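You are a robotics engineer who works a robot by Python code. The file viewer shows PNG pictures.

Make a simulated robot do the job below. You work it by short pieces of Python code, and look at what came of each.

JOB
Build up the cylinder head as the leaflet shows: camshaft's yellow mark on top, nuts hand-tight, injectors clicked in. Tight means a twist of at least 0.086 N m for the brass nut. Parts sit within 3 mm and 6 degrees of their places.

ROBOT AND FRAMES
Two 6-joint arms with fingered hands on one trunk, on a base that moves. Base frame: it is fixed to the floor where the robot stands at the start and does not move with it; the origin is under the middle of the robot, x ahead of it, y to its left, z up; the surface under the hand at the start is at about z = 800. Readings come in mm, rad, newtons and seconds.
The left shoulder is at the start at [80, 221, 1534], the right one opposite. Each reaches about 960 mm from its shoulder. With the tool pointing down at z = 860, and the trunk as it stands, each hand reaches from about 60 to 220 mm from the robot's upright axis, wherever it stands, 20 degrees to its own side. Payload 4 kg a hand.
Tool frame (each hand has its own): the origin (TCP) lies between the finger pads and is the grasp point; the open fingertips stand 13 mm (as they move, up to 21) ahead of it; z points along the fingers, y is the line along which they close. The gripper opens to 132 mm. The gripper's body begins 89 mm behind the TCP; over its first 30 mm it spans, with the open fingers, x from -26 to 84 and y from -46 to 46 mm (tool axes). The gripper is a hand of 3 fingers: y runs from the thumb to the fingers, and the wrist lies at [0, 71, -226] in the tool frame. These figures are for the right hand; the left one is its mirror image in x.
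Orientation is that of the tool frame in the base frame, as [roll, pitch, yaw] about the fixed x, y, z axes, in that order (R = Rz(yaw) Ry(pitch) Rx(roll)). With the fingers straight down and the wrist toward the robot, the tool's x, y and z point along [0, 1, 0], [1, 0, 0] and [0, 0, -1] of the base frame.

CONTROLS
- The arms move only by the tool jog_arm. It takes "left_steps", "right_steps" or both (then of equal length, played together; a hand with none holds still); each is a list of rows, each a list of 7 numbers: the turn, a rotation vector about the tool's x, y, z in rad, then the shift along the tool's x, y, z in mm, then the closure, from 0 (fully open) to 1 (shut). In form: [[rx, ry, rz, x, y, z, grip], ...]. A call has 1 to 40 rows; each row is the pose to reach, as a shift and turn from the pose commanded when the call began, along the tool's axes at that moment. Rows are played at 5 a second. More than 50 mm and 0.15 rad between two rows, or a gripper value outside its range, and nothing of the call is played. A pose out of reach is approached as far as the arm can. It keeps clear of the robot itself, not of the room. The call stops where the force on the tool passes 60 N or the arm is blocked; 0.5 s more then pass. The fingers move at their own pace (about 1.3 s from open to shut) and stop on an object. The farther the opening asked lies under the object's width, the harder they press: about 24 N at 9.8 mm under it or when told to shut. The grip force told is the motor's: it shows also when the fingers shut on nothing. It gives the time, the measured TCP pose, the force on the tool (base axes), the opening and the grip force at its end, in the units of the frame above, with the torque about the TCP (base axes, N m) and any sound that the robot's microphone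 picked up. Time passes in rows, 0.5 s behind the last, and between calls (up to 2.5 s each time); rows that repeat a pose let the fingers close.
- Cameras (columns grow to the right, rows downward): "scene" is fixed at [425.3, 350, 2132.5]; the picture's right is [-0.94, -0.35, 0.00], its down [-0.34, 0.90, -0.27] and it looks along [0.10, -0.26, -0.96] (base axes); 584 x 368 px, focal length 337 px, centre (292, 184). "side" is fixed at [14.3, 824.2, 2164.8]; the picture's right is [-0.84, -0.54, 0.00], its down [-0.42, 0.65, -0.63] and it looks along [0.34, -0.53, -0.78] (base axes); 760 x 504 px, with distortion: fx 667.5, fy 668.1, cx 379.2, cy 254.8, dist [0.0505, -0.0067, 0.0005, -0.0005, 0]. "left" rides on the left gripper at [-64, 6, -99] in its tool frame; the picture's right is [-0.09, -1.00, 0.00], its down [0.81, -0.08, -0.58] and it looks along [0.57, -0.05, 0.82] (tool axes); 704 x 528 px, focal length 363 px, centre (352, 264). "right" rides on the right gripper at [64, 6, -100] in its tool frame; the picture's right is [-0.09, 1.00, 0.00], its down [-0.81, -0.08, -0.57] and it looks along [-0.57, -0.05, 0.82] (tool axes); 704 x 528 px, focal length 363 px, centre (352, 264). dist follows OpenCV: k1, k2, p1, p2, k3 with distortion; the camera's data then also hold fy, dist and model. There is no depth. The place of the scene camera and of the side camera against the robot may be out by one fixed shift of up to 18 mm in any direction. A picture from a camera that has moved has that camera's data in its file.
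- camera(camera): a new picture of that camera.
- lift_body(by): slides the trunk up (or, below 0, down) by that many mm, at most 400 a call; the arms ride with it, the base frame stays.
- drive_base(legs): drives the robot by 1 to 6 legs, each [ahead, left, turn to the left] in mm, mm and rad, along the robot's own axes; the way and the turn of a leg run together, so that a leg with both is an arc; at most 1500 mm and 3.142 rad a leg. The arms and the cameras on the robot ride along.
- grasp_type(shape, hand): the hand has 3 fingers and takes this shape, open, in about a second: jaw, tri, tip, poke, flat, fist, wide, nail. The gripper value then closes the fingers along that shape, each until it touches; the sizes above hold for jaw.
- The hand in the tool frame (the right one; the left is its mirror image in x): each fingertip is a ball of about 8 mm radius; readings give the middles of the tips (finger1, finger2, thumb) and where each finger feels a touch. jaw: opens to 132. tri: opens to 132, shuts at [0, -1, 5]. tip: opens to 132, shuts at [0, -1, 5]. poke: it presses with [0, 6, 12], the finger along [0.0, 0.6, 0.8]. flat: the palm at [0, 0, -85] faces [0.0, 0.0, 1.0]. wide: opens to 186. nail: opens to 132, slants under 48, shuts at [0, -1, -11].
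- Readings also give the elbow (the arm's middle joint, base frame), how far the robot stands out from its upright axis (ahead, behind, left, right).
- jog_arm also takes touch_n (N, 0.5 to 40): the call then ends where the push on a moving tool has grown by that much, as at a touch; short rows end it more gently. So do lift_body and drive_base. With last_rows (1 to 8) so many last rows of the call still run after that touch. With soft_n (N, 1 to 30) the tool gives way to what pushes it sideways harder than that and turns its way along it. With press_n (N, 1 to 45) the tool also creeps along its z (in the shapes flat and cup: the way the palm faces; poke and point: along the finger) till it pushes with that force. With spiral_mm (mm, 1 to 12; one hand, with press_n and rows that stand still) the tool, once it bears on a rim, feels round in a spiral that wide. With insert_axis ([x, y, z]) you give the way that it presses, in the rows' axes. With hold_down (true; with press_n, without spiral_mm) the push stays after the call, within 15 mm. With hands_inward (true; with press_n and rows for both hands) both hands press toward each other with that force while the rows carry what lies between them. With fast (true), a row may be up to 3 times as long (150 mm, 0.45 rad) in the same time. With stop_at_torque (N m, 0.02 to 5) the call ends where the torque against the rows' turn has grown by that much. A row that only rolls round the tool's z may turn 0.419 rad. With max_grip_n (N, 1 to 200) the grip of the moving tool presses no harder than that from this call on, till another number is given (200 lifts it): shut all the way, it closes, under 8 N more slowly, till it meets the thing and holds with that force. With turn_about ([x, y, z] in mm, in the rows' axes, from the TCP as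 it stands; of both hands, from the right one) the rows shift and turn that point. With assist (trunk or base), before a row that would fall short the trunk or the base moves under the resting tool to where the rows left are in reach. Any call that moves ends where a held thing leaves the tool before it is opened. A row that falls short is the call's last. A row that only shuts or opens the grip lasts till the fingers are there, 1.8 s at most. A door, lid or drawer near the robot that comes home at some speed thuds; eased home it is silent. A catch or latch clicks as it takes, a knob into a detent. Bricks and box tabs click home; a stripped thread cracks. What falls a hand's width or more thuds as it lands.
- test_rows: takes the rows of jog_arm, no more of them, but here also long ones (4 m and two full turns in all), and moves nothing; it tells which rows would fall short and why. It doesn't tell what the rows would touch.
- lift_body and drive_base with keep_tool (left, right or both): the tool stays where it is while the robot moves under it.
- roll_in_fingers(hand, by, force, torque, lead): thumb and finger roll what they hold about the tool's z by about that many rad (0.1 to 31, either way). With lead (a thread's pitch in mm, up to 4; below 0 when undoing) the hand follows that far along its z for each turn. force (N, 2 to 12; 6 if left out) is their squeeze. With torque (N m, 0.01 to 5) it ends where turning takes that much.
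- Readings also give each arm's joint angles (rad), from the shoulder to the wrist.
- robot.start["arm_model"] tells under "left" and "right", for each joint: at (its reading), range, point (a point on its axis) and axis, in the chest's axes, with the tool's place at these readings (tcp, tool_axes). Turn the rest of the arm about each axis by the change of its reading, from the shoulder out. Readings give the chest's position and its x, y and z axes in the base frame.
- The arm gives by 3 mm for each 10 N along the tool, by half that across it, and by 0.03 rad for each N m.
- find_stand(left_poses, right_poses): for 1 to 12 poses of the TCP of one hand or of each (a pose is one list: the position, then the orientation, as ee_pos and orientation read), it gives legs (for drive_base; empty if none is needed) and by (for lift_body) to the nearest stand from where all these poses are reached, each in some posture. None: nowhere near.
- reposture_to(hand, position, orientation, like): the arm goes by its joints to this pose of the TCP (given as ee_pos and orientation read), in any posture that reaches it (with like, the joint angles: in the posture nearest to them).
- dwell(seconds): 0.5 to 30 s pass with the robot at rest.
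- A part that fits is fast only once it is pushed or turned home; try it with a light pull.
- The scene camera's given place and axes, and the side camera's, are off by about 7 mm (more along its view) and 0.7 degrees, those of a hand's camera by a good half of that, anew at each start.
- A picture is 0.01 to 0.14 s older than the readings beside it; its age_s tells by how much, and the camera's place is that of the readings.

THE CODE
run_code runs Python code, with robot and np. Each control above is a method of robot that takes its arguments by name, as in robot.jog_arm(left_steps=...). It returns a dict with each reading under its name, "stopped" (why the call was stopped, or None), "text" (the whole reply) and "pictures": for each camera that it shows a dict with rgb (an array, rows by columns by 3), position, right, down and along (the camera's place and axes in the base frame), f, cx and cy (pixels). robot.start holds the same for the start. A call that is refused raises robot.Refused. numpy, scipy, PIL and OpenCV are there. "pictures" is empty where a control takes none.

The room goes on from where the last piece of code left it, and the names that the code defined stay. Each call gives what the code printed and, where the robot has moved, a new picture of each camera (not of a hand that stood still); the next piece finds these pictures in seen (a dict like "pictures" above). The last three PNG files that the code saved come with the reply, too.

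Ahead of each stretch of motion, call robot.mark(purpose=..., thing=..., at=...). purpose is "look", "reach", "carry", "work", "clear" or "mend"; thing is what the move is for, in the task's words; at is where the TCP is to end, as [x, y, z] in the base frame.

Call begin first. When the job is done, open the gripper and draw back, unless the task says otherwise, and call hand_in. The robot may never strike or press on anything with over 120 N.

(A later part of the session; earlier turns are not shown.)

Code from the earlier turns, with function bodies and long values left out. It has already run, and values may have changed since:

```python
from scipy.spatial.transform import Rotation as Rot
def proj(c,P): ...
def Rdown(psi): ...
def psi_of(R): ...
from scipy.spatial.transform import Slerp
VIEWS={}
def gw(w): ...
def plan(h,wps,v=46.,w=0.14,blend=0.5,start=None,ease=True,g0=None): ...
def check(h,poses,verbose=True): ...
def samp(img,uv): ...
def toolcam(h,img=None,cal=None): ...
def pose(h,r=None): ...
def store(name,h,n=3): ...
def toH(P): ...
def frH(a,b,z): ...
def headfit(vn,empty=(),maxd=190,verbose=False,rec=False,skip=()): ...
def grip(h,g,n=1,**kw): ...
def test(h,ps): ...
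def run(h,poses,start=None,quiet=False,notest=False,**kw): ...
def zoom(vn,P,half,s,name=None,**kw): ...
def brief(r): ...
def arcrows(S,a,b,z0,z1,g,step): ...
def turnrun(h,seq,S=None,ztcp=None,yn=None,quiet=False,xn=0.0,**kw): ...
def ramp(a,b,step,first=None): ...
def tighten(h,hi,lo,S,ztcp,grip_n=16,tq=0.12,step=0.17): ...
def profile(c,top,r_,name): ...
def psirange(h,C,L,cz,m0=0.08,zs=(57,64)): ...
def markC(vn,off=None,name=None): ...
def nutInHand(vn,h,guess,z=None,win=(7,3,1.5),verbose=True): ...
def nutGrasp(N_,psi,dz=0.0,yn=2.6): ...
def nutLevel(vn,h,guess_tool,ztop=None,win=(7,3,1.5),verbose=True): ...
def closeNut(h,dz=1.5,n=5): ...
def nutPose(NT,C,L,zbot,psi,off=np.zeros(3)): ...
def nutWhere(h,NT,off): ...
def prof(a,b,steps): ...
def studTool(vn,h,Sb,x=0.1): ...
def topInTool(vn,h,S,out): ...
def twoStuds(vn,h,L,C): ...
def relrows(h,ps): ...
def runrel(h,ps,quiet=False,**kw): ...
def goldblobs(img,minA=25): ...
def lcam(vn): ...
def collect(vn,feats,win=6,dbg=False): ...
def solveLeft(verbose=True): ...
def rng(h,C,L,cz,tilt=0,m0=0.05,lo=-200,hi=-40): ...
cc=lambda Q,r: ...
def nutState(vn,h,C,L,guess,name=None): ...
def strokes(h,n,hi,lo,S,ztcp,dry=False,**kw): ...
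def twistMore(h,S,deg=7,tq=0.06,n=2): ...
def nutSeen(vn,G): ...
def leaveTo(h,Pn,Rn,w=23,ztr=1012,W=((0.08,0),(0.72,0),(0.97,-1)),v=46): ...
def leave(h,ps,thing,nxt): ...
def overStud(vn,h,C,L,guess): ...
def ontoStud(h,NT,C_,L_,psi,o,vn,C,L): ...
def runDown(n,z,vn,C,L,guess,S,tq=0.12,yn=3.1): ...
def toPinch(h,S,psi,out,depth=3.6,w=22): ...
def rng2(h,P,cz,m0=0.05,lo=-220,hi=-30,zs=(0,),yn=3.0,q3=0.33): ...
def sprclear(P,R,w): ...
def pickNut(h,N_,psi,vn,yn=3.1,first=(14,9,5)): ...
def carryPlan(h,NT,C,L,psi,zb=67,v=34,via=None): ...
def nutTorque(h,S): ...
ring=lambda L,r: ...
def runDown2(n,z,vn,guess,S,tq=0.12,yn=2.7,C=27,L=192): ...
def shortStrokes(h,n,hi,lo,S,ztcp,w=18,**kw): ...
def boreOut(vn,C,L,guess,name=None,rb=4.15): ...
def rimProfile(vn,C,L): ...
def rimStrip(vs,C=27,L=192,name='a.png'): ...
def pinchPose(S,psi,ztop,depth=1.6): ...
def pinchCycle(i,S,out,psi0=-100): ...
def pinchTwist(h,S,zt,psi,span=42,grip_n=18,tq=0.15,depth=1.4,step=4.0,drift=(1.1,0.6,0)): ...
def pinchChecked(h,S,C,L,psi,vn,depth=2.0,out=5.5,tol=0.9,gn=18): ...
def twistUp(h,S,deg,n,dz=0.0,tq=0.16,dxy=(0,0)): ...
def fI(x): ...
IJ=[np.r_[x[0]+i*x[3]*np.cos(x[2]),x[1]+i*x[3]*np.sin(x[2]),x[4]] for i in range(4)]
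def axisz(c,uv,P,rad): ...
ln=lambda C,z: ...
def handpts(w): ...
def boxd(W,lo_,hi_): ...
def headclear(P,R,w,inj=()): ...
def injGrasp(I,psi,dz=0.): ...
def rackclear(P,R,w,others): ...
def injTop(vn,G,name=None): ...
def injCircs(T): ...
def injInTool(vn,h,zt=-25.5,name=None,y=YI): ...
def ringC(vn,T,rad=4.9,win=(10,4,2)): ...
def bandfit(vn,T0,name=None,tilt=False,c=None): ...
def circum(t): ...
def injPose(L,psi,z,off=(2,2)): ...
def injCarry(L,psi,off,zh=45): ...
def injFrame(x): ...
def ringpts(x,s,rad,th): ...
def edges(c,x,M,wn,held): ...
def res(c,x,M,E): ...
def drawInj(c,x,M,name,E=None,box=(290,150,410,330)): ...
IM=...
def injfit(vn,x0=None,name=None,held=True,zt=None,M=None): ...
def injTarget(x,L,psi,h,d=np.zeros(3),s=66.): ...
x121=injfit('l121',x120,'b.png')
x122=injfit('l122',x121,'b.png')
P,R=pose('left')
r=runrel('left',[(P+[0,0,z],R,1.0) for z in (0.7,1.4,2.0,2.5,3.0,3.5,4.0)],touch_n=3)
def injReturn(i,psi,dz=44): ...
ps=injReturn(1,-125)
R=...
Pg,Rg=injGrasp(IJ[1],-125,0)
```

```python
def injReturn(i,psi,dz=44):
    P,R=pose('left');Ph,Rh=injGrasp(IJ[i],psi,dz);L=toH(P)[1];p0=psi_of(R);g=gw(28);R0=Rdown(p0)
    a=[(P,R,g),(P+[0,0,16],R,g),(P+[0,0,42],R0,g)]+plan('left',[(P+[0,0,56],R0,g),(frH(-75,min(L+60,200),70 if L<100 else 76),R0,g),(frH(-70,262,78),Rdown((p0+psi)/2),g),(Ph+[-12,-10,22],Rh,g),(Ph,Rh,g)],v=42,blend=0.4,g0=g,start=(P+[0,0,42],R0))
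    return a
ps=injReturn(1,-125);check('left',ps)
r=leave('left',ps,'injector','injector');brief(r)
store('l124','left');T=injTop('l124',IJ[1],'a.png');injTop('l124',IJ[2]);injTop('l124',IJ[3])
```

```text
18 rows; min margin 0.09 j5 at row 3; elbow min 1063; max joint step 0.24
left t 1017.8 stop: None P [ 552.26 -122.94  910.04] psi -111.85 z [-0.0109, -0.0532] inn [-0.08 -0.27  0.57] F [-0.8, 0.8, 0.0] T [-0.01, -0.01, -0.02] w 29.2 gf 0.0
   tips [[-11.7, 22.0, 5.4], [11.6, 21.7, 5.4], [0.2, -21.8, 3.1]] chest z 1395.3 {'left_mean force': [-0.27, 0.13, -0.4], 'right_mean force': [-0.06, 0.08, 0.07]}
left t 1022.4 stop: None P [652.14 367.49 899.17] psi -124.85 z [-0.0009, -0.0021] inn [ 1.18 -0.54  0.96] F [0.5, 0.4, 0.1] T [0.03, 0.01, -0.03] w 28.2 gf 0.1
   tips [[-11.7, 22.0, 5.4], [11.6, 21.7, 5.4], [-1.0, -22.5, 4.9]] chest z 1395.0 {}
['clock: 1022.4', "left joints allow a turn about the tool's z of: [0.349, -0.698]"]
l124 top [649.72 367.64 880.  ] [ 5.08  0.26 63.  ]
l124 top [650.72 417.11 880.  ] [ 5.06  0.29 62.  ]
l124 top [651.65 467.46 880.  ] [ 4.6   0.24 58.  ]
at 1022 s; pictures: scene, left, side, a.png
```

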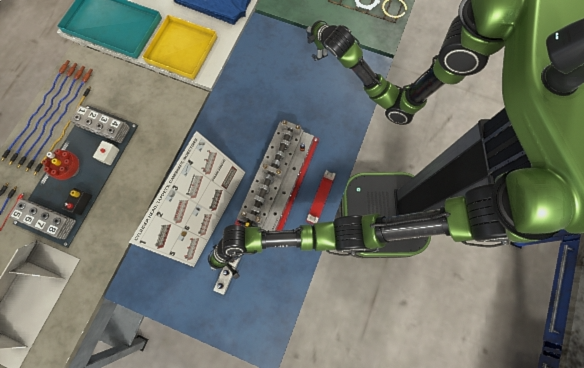

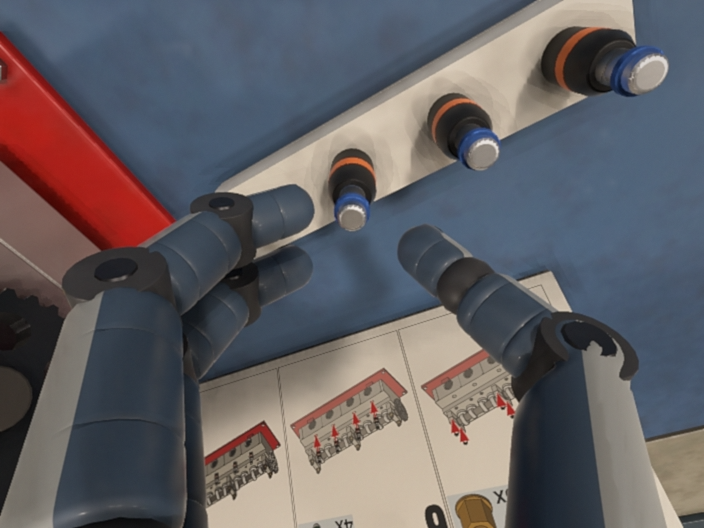

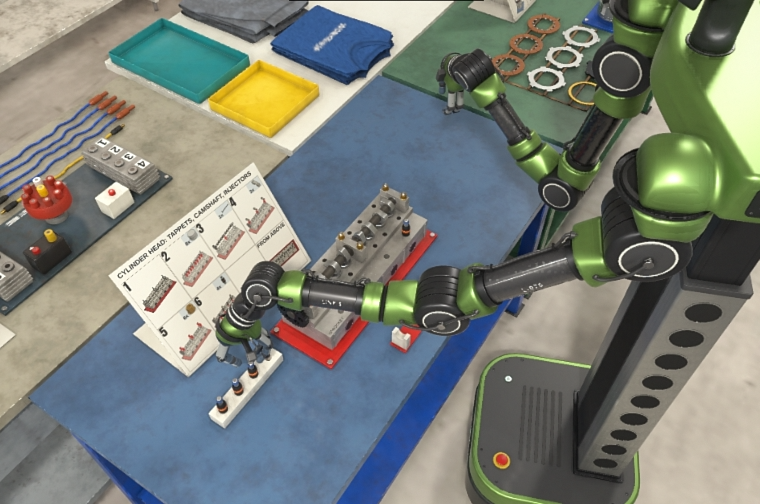

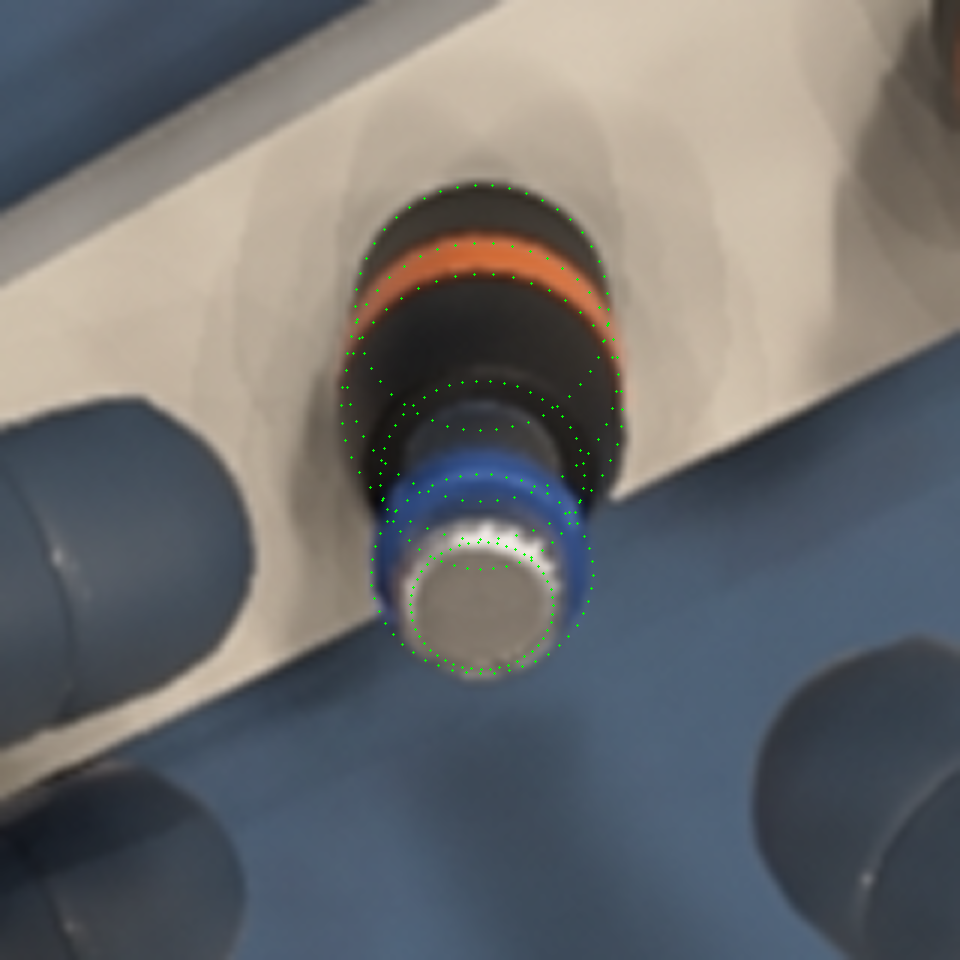

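```python
IJ[1]=np.array([649.7,367.3,880.]);IJ[2]=np.array([650.7,417.0,880.]);IJ[3]=np.array([651.3,467.3,880.])
def injDown(i,psi,vn):
    Pg,Rg=injGrasp(IJ[i],psi,0);P,R=pose('left')
    robot.mark(purpose='reach',thing='injector',at=[float(x) for x in Pg])
    ps=plan('left',[(Pg+[0,0,24],Rg,gw(28)),(Pg,Rg,gw(28))],v=16,blend=0.3)
    r=run('left',ps);brief(r);store(vn,'left');T=injTop(vn,IJ[i],'a.png');P,R=pose('left');print('top in tool',R.T@(T-P));return R.T@(T-P)
injDown(1,-125,'l125')
```

```text
left t 1023.7 stop: None P [651.11 368.98 854.58] psi -125.07 z [0.001, -0.0003] inn [ 0.34 -0.78  0.29] F [-0.1, 0.0, 0.3] T [0.02, -0.04, 0.0] w 28.2 gf 0.1
   tips [[-11.7, 22.0, 5.4], [11.6, 21.7, 5.4], [-1.0, -22.5, 4.9]] chest z 1395.0 {}
['clock: 1023.7', "left joints allow a turn about the tool's z of: [0.349, -0.349]"]
l125 top [648.58 367.19 880.  ] [ 4.99  0.29 62.  ]
top in tool [ -1.01   2.91 -25.42]
at 1024 s; pictures: scene, left, side, a.png
```

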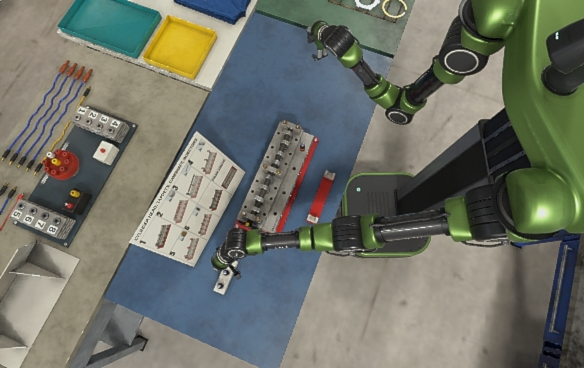

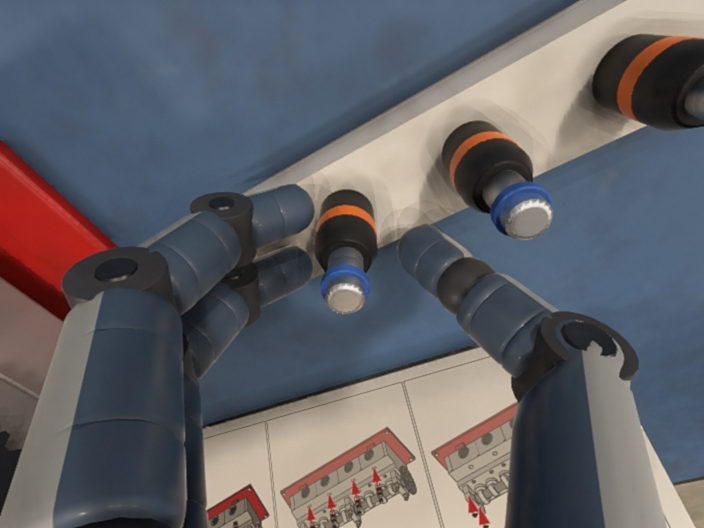

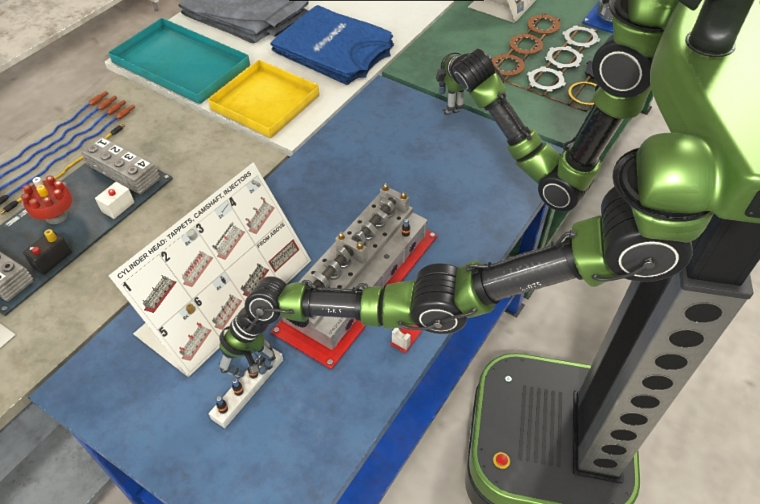

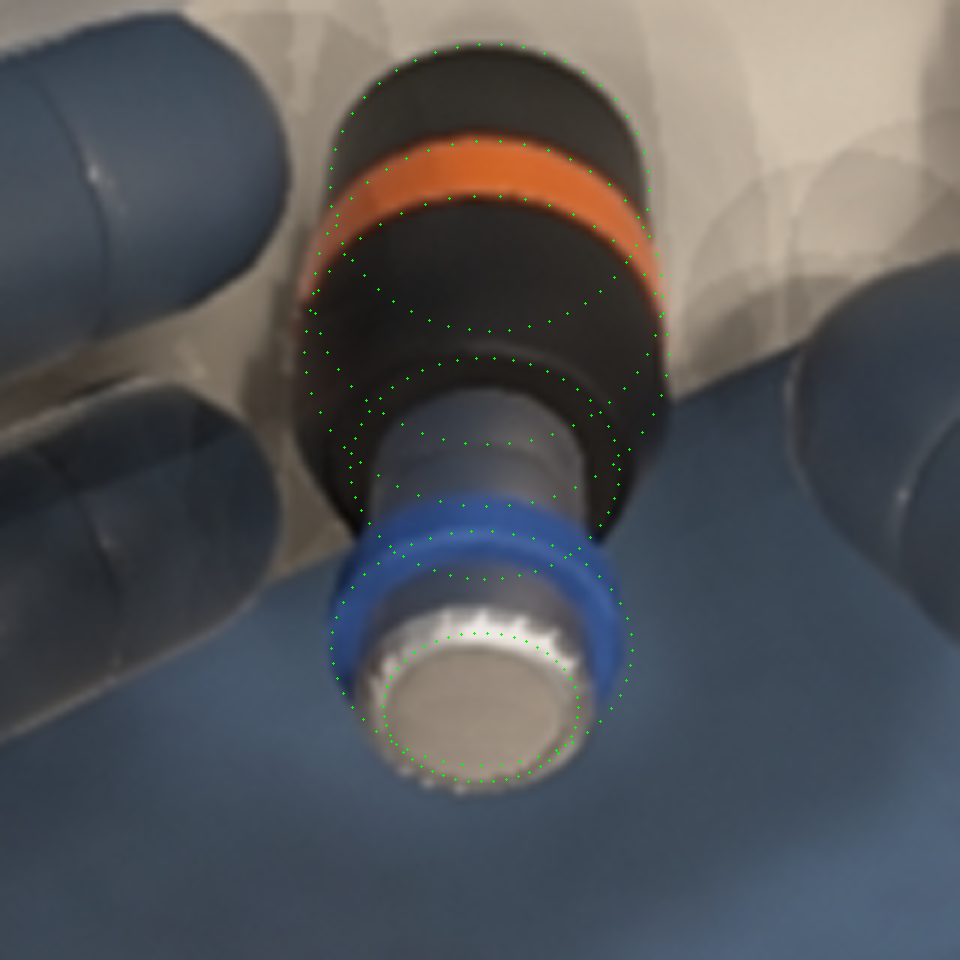

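```python
r=grip('left',1.0,2);brief(r);print(circum(r['left_fingertips']))
store('l126','left');x126=injfit('l126',[0,2.8,0,-0.02,29],'a.png')
xt=np.array([0.5,2.8,-0.01,-0.05,29.5])
for psi in(-100,-102,-104,-106,-108,-112):
    Ps,Rs=injTarget(xt,-52,psi,0,np.zeros(3),50);Ph,Rh=injTarget(xt,-52,psi,38,np.zeros(3),50)
    print(psi,headclear(Ps,Rs,14,[-140]),headclear(Ps,Rs,24,[-140]),headclear(Ps,Rs,28,[-140]),headclear(Ps+[0,0,30],Rs,28,[-140]),round(check('left',[(Ps,Rs,1),(Ph,Rh,1),(Ph,Rdown(psi),1)],False),2))
```

```text
left t 1025.8 stop: None P [651.08 368.96 854.68] psi -125.10 z [0.0015, -0.0005] inn [-0.17 -0.11  0.7 ] F [-0.1, -0.5, -0.4] T [-0.02, 0.0, 0.01] w 13.3 gf 16.5
   tips [[-11.9, 14.6, 5.5], [11.7, 14.6, 5.6], [0.4, -12.2, 3.0]] chest z 1395.0 {'left_mean force': [0.06, -0.14, 0.03], 'left_touch': [[-9.0, 10.4, 4.8], [8.1, 10.8, 5.3], [-0.2, -5.9, 2.8]], 'right_mean force': [-0.06, -0.06, -0.01]}
['clock: 1025.8', "left joints allow a turn about the tool's z of: [0.349, -0.349]"]
(array([-0.1 ,  3.79]), np.float64(16.000910978091678))
l126 centre [3.04 3.05] cc [-0.1   3.79] tilt deg [-3.79  0.06] zt 24.4 top [  4.65   3.02 -20.88] nozzle [ 0.29  3.09 44.98] rms 0.54
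-100 (6.4, 'deck') (7.2, 'deck') (7.5, 'deck') (15.1, 'nut0') 0.05
-102 (6.9, 'deck') (7.8, 'deck') (8.2, 'deck') (13.5, 'nut0') 0.07
-104 (7.4, 'deck') (7.4, 'cap0') (6.9, 'cap0') (11.8, 'nut0') 0.09
-106 (6.9, 'cap0') (5.6, 'cap0') (5.1, 'cap0') (10.1, 'nut0') 0.11
-108 (5.3, 'cap0') (3.8, 'cap0') (3.3, 'cap0') (8.5, 'nut0') 0.13
-112 (2.2, 'cap0') (0.4, 'cap0') (-0.3, 'cap0') (5.3, 'nut0') 0.16
at 1026 s; pictures: scene, left, side, a.png
```

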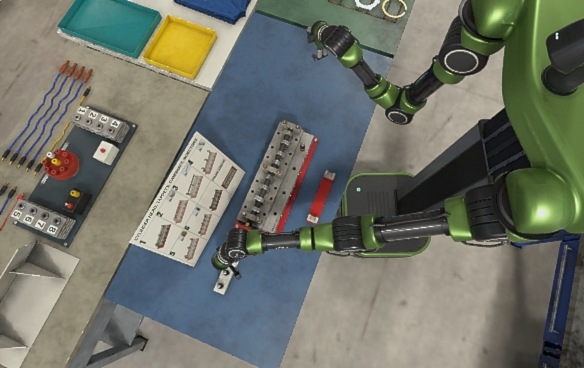

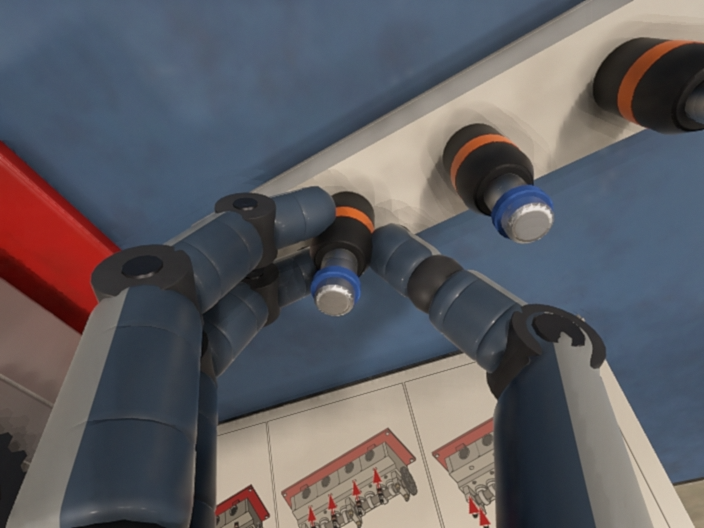

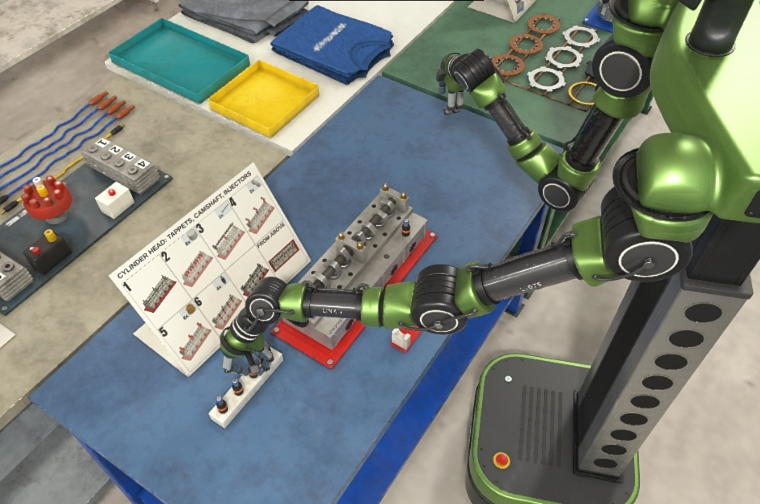

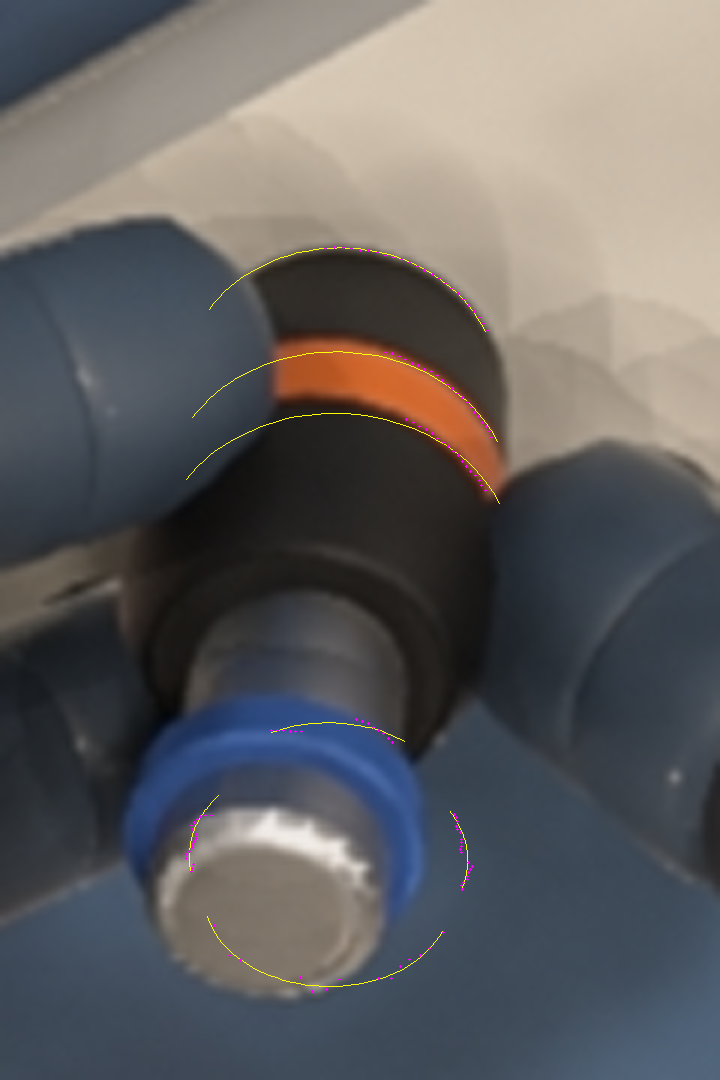

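```python
import io,contextlib
def injscore(c,x,M=None):
    M=M or IM;sc=[]
    for k,(s,rad,arc) in M.items():
        if k in('o1','o2'): arc=(188,240)
        if k=='bot': arc=(170,240)
        th=np.radians(np.linspace(*arc,24));uv=proj(c,ringpts(x,s,rad,th));tg=proj(c,ringpts(x,s,rad,th+0.01))-uv
        nr=np.c_[tg[:,1],-tg[:,0]];nr/=np.linalg.norm(nr,axis=1)[:,None]
        sc.append(np.sqrt(np.linalg.norm(samp(c['rgb'],uv+nr)-samp(c['rgb'],uv-nr),axis=1)).mean())
    return np.mean(sc)
def injbest(vn,name=None):
    c=toolcam('left',VIEWS[vn]['rgb']);cc=circum(VIEWS[vn]['tips'])[0];out=[]
    for ty in(0.03,0,-0.03,-0.06,-0.09,-0.12,-0.15):
        for tx in(-0.04,0,0.04):
            with contextlib.redirect_stdout(io.StringIO()): x=injfit(vn,[cc[0],cc[1],tx,ty,29.3])
            out.append((injscore(c,x),x))
    out.sort(key=lambda t:-t[0]);print([round(o[0],2) for o in out[:6]]);return injfit(vn,out[0][1],name,zt=29.3)
x126=injbest('l126','a.png')
ps=injCarry(-52,-103,(0,2.5),47);check('left',ps)
for p,R,g in ps: print(np.round(toH(p)),round(psi_of(R)),'head',headclear(p,R,15,[-140]),'rack',rackclear(p,R,15,IJ[2:]))
```

```text
[np.float64(8.31), np.float64(8.3), np.float64(8.3), np.float64(8.3), np.float64(8.3), np.float64(8.3)]
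l126 centre [-1.09  4.28] cc [-0.1   3.79] tilt deg [ 0.44 -3.66] zt 30.6 top [ -1.32   6.23 -27.01] nozzle [-0.82  2.02 38.85] rms 0.30
18 rows; min margin 0.07 j5 at row 16; elbow min 1063; max joint step 0.19
[ 22. 358. -36.] -125 head (76.4, 'cam') rack 12.5
[ 22. 358. -24.] -125 head (76.4, 'cam') rack 16.0
[ 21. 357.  -4.] -125 head (76.1, 'cam') rack 24.3
[ 15. 351.  25.] -124 head (70.0, 'spr') rack 47.0
[ -4. 332.  42.] -122 head (52.8, 'spr') rack 73.1
[-27. 310.  56.] -120 head (41.4, 'spr') rack 99.0
[-49. 287.  69.] -117 head (35.6, 'spr') rack 99.0
[-69. 263.  81.] -115 head (36.0, 'spr') rack 99.0
[-75. 232.  82.] -113 head (31.9, 'nut192') rack 99.0
[-75. 197.  79.] -111 head (28.8, 'nut192') rack 99.0
[-75. 163.  77.] -110 head (28.3, 'nut192') rack 99.0
[-75. 128.  74.] -109 head (40.1, 'nut192') rack 99.0
[-75.  94.  71.] -107 head (46.3, 'cam') rack 99.0
[-75.  59.  68.] -106 head (35.5, 'nut0') rack 99.0
[-75.  24.  65.] -104 head (23.5, 'nut0') rack 99.0
[-73. -10.  61.] -103 head (25.3, 'nut0') rack 99.0
[-69. -40.  53.] -103 head (19.2, 'nut0') rack 99.0
[-67. -50.  47.] -103 head (17.7, 'nut0') rack 99.0
at 1026 s; pictures: a.png
```

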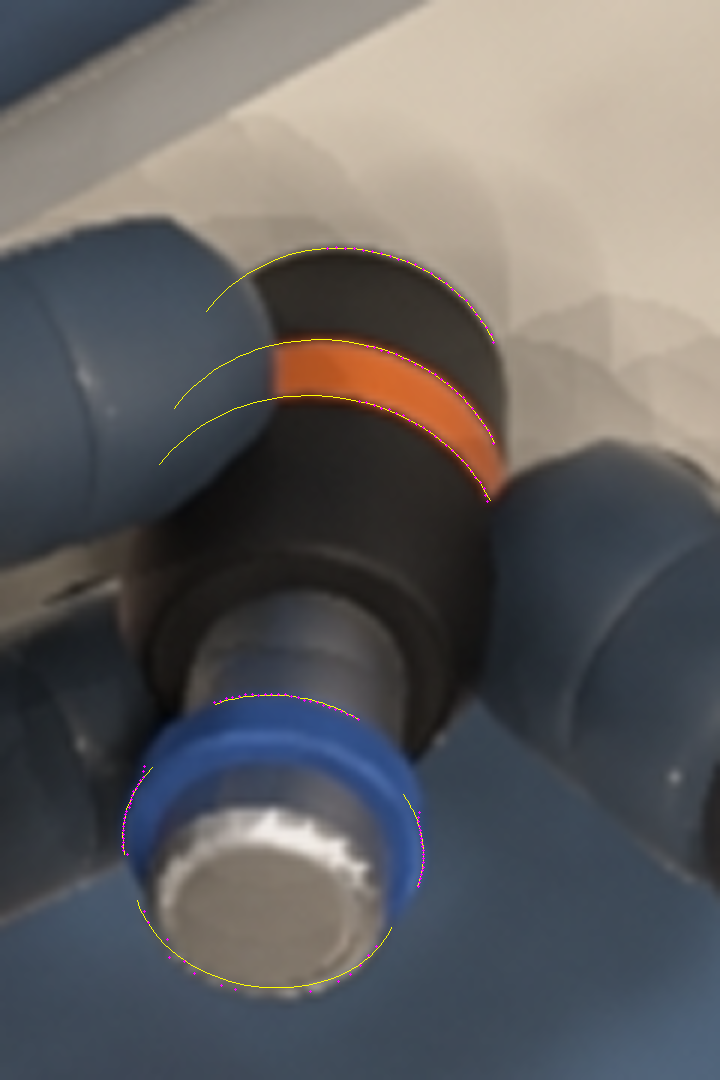

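```python
def injCarry(L,psi,x,h=20):
    P,R=pose('left');Ph,Rh=injTarget(x,L,psi,h)
    R0=Rdown(psi_of(R));Rm=Slerp([0,1],Rot.from_matrix([R0,Rh]))(0.5).as_matrix()
    a=plan('left',[(P+[0,0,24],R0,1.0)],v=12,ease=False)
    b=plan('left',[(P+[0,0,75],R0,1.0),(frH(-76,262,85),Rm,1.0),(frH(-76,min(L+45,200),80 if L>100 else 68),Rh,1.0),(Ph+[-2,0,12],Rh,1.0),(Ph,Rh,1.0)],v=36,start=(P+[0,0,24],R0),blend=0.5)
    return a+b
ps=injCarry(-52,-103,x126);check('left',ps);print(min(headclear(p,R,15,[-140]) for p,R,g in ps))
robot.mark(purpose='carry',thing='injector',at=[float(x) for x in injTarget(x126,-52,-103,0,np.zeros(3),50)[0]])
r=run('left',ps);brief(r)
store('l127','left');d=headfit('l127',maxd=260,verbose=True,skip=('i1',));x127=injbest('l127','b.png')
zoom('l127',frH(-68,-52,-10),60,8,'a.png',circs=[(frH(-68,-52,-18)+d,7.2)])
```

```text
18 rows; min margin 0.05 j5 at row 15; elbow min 1066; max joint step 0.18
(12.6, 'nut0')
left t 1030.5 stop: None P [555.11 -34.89 946.64] psi -102.87 z [-0.0226, -0.0618] inn [-0.23 -0.54  2.88] F [-0.6, -0.1, -1.7] T [0.02, -0.01, -0.03] w 12.4 gf 16.4
   tips [[-12.3, 13.5, 4.4], [12.0, 14.4, 4.9], [-0.3, -12.2, 3.8]] chest z 1395.1 {'left_touch': [[-8.4, 9.5, 4.3], [8.0, 10.0, 5.2], [0.0, -6.8, 4.1]]}
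['clock: 1030.5', "left joints allow a turn about the tool's z of: [1.396, 0.0]"]
   headfit [0.3  0.32 1.45] yaw 0.03 deg ['h2b', 'h4b', 'i2', 'i3'] rms 0.91 [[0.3292316974241771, -2.516823503230512], [0.03915807615055655, 0.30854095780011903], [-0.32488362811193383, -0.058533891139660454], [-0.03476160079799229, -0.09992795238503051]]
[np.float64(8.16), np.float64(8.16), np.float64(8.16), np.float64(8.15), np.float64(8.15), np.float64(8.15)]
l127 centre [-0.62  3.44] cc [0.23 3.7 ] tilt deg [-1.78 -0.65] zt 29.7 top [  0.3    3.78 -26.22] nozzle [-1.75  3.03 39.75] rms 0.28
at 1030 s; pictures: scene, left, side, b.png, a.png
```

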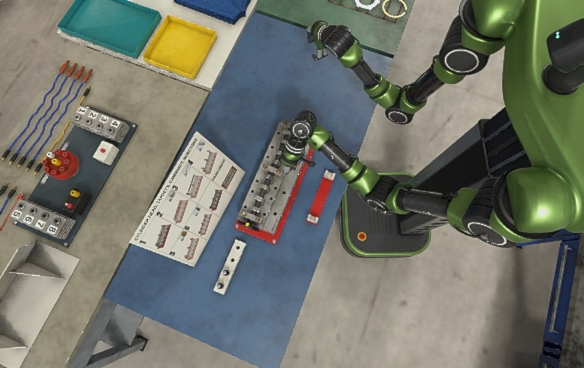

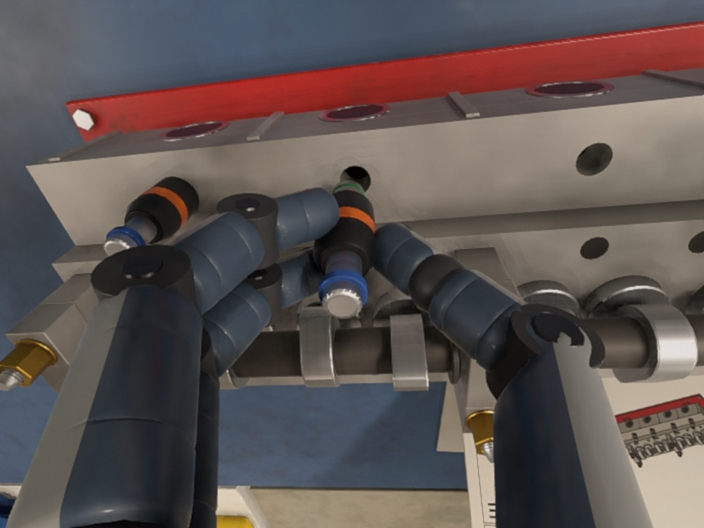

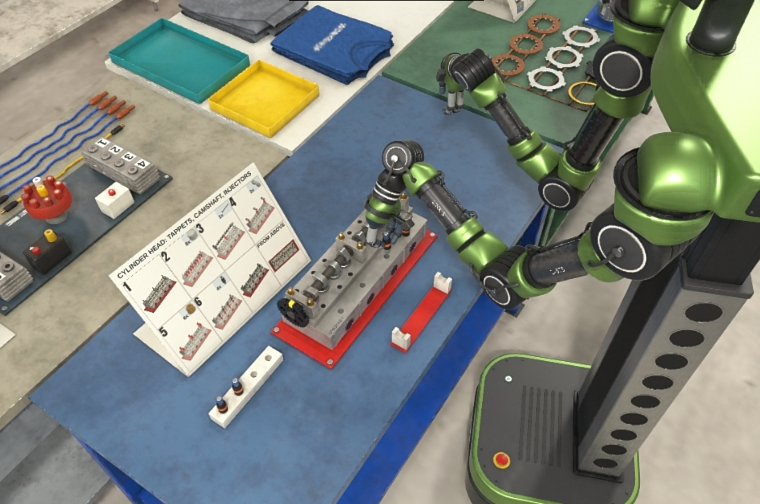

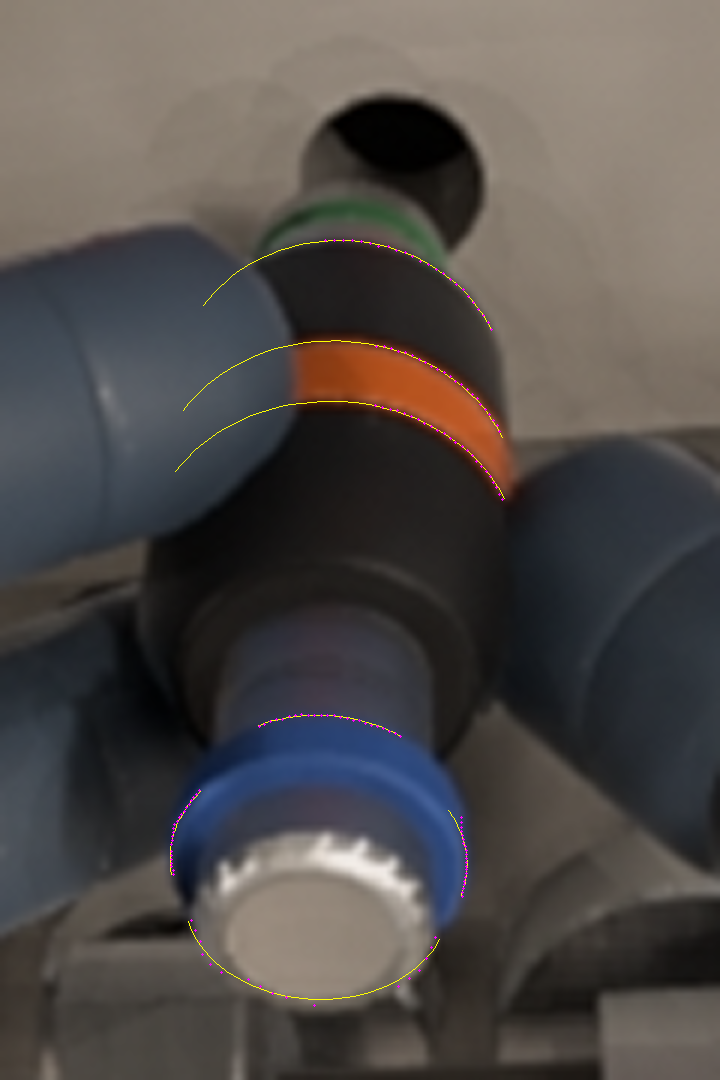

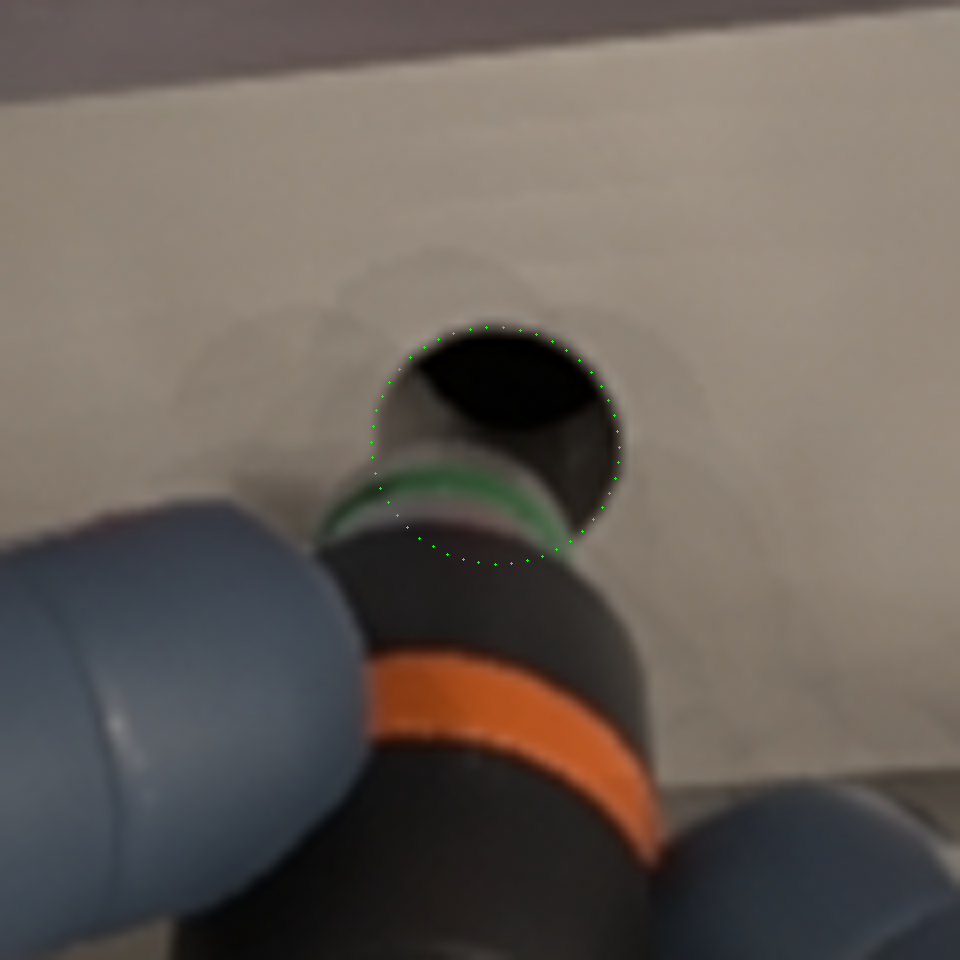

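```python
xi=x127.copy();xi[2]*=0.8
P1,R1=injTarget(xi,-52,-103,4.5,d);print(P1,pose('left')[0])
ps=plan('left',[(P1,R1,1.0)],v=10);check('left',ps)
Ps,Rs=injTarget(xi,-52,-103,0,np.zeros(3),50);check('left',[(Ps,Rs,1)]);print(headclear(Ps,Rs,14,[-140]),headclear(Ps,Rs,28,[-140]))
r=run('left',ps);brief(r)
store('l128','left');d=headfit('l128',maxd=260,verbose=True,skip=('i1','i2'));x128=injbest('l128','b.png')
def nozzleErr(vn,x,L,d):
    P,R=VIEWS[vn]['pose'];T,a,_,_=injFrame(x);N=P+R@(T+66*a);e=N-(frH(-68,L,-18)+d);print('nozzle - hole',e,'axis',np.degrees((R@a)[:2]));return e
nozzleErr('l128',x128,-52,d)
zoom('l128',frH(-68,-52,-18),45,10,'a.png',circs=[(frH(-68,-52,-18)+d,7.2)])
```

```text
[554.79 -35.05 930.83] [555.11 -34.89 946.64]
3 rows; min margin 0.10 j5 at row 0; elbow min 1072; max joint step 0.03
1 rows; min margin 0.17 j5 at row 0; elbow min 1069; max joint step 0.00
(5.8, 'deck') (7.2, 'deck')
left t 1031.5 stop: None P [554.73 -34.91 930.29] psi -103.01 z [0.0208, -0.017] inn [-0.28  0.66 -2.41] F [0.5, 0.5, -0.6] T [-0.06, 0.0, -0.01] w 12.4 gf 16.8
   tips [[-12.3, 13.5, 4.4], [12.0, 14.4, 4.9], [-0.3, -12.2, 3.8]] chest z 1395.1 {'left_touch': [[-7.9, 10.3, 4.1], [8.4, 9.7, 5.3], [-0.1, -6.8, 3.9]]}
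['clock: 1031.5', "left joints allow a turn about the tool's z of: [1.396, -0.175]"]
   headfit [0.67 0.42 1.31] yaw 0.01 deg ['h4b', 'i3'] rms 0.05 [[-0.06673440196357205, -0.03675671630657007], [0.053464404430769726, 0.012685168916021894]]
[np.float64(7.73), np.float64(7.73), np.float64(7.73), np.float64(7.73), np.float64(7.73), np.float64(7.73)]
l128 centre [-0.52  3.41] cc [0.23 3.7 ] tilt deg [-1.8  -0.59] zt 29.6 top [  0.4    3.71 -26.07] nozzle [-1.67  3.03 39.89] rms 0.33
nozzle - hole [-0.59  0.06  3.97] axis [-0.43  0.01]
at 1032 s; pictures: scene, left, side, b.png, a.png
```

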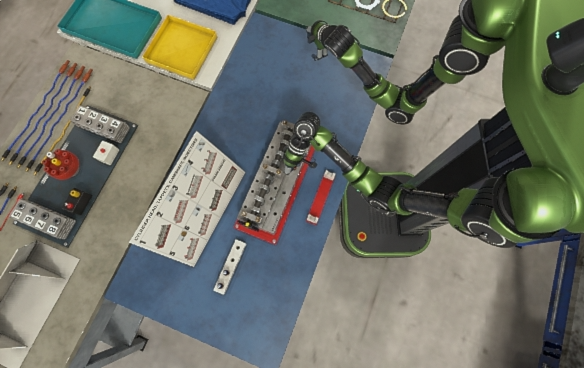

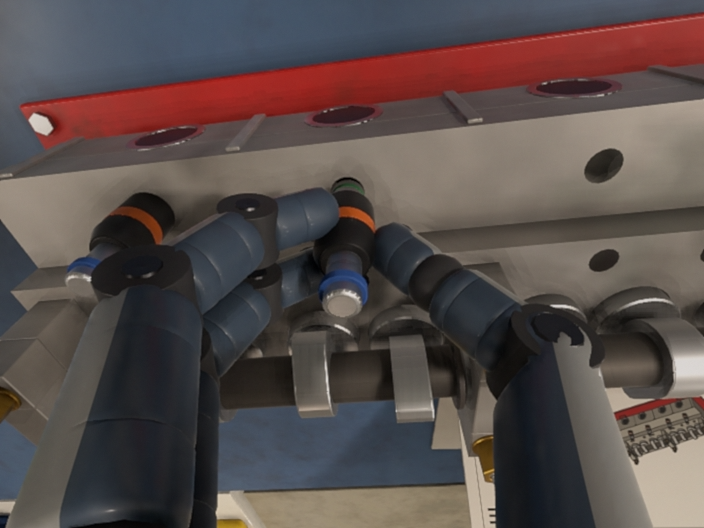

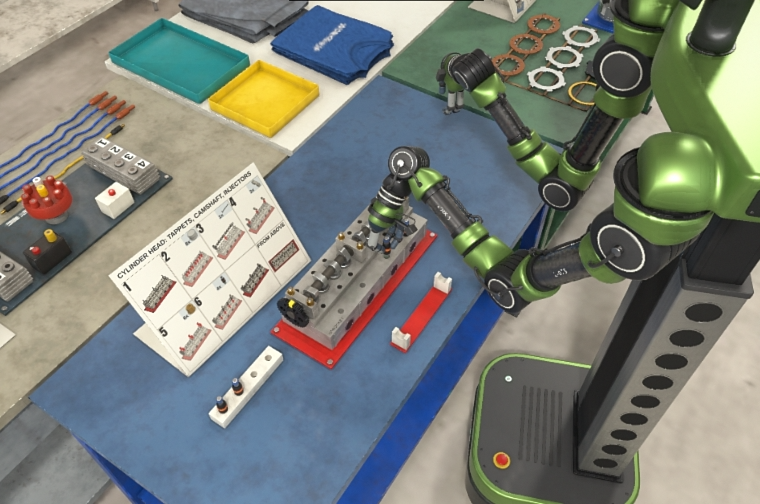

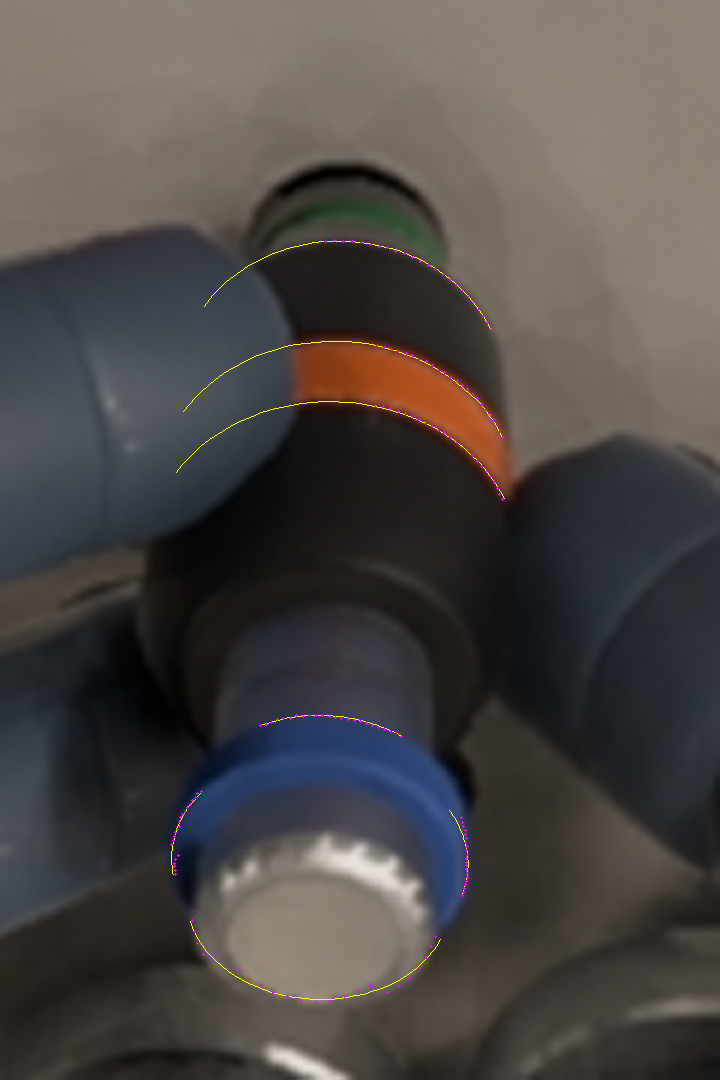

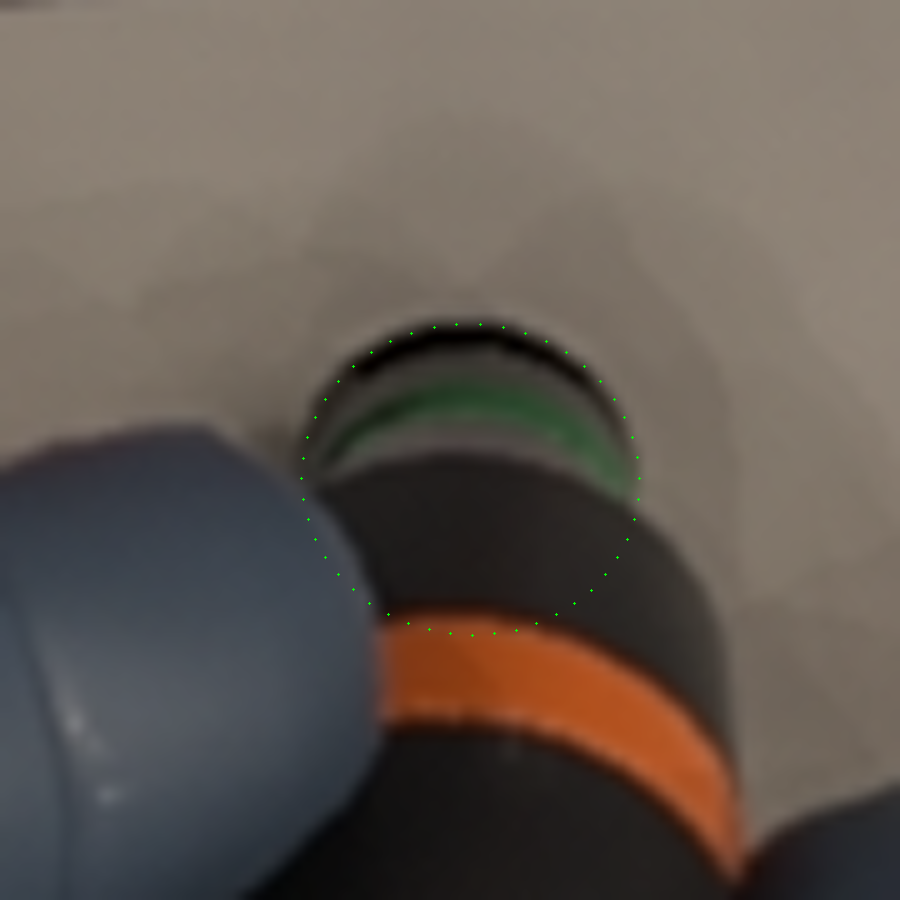

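```python
def injPush(depth,dxy=(0,0)):
    P,R=pose('left');s=np.r_[dxy,0]
    zs=[4,8,11.5,14.5]+list(np.arange(depth-3,depth+4.6,1.9))
    robot.mark(purpose='work',thing='injector',at=[float(x) for x in P+s-[0,0,depth]])
    r=runrel('left',[(P+s+[0,0,-z],R,1.0) for z in zs],touch_n=5);brief(r);print(toH(pose('left')[0]));return r
def injPull():
    P,R=pose('left')
    r=runrel('left',[(P+[0,0,z],R,1.0) for z in (0.7,1.4,2.0,2.5,3.0,3.5,4.0,4.5,5.0)],touch_n=3);brief(r);print(toH(pose('left')[0]));return r
r=injPush(20,(0.3,0))
store('l129','left');d=headfit('l129',maxd=260,skip=('i1','i2'));x129=injbest('l129','b.png');nozzleErr('l129',x129,-52,d if d is not None else np.zeros(3))
if 'snap' in str(r.get('heard')):
    r=injPull();store('l130','left');d=headfit('l130',maxd=260,skip=('i1','i2'));x130=injbest('l130','c.png');nozzleErr('l130',x130,-52,d if d is not None else np.zeros(3))
```

```text
left t 1033.8 stop: stopped in row 9 (left hand): the force on the tool changed by as much as was asked; the commanded pose now lies on the row's line, as far along as the tool got P [554.7  -35.02 911.31] psi -103.02 z [0.0201, -0.0173] inn [-0.08  0.27 -2.41] F [-2.0, 0.6, -1.7] T [0.0, -0.03, -0.01] w 12.2 gf 22.3
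   tips [[-12.3, 13.5, 4.4], [12.0, 14.4, 4.9], [-0.3, -12.2, 3.8]] chest z 1395.0 {'left_touch': [[-7.8, 9.9, 4.0], [7.8, 10.0, 5.4], [0.2, -7.0, 4.1]], 'heard': 'snap', 'stopped in row 9 (left hand)': "the force on the tool changed by as much as was asked; the commanded pose now lies on the row's line, as far along as the tool got"}
['clock: 1033.8', "left joints allow a turn about the tool's z of: [1.396, -0.175]", 'heard: snap', "stopped in row 9 (left hand): the force on the tool changed by as much as was asked; the commanded pose now lies on the row's line, as far along as the tool got"]
[-66.55 -48.34   8.18]
   headfit [0.27 0.13 1.5 ] yaw -0.07 deg ['h3b', 'h4b', 'i3'] rms 0.13 
[np.float64(8.3), np.float64(8.3), np.float64(8.3), np.float64(8.3), np.float64(8.3), np.float64(8.3)]
l129 centre [-0.96  3.65] cc [0.23 3.7 ] tilt deg [-1.3  -0.62] zt 30.1 top [ -0.27   3.97 -26.63] nozzle [-1.77  3.26 39.35] rms 0.32
nozzle - hole [ -0.41   0.03 -14.66] axis [ 0.02 -0.1 ]
left t 1035.2 stop: stopped in row 5 (left hand): the force on the tool changed by as much as was asked; the commanded pose now lies on the row's line, as far along as the tool got P [554.65 -34.79 910.73] psi -103.01 z [0.0196, -0.017] inn [ 0.15  0.81 -1.32] F [-1.3, -0.6, -1.8] T [-0.02, -0.01, 0.0] w 12.2 gf 23.9
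   tips [[-12.3, 13.5, 4.4], [12.0, 14.4, 4.9], [0.0, -11.8, 3.9]] chest z 1395.2 {'left_touch': [[-7.8, 9.8, 3.8], [8.4, 10.3, 5.2], [0.2, -7.1, 4.5]], 'stopped in row 5 (left hand)': "the force on the tool changed by as much as was asked; the commanded pose now lies on the row's line, as far along as the tool got"}
['clock: 1035.2', "left joints allow a turn about the tool's z of: [1.396, -0.175]", "stopped in row 5 (left hand): the force on the tool changed by as much as was asked; the commanded pose now lies on the row's line, as far along as the tool got"]
[-66.6  -48.12   7.6 ]
   headfit [0.28 0.36 0.82] yaw -0.07 deg ['h3b', 'h4b', 'i3'] rms 0.08 
[np.float64(8.06), np.float64(8.06), np.float64(8.06), np.float64(8.06), np.float64(8.06), np.float64(8.06)]
l130 centre [-0.76  3.68] cc [0.22 3.95] tilt deg [-1.52 -0.56] zt 29.9 top [  0.04   3.97 -26.34] nozzle [-1.72  3.32 39.63] rms 0.30
nozzle - hole [ -0.45  -0.03 -14.83] axis [-0.23 -0.08]
at 1035 s; pictures: scene, left, side, b.png, c.png
```

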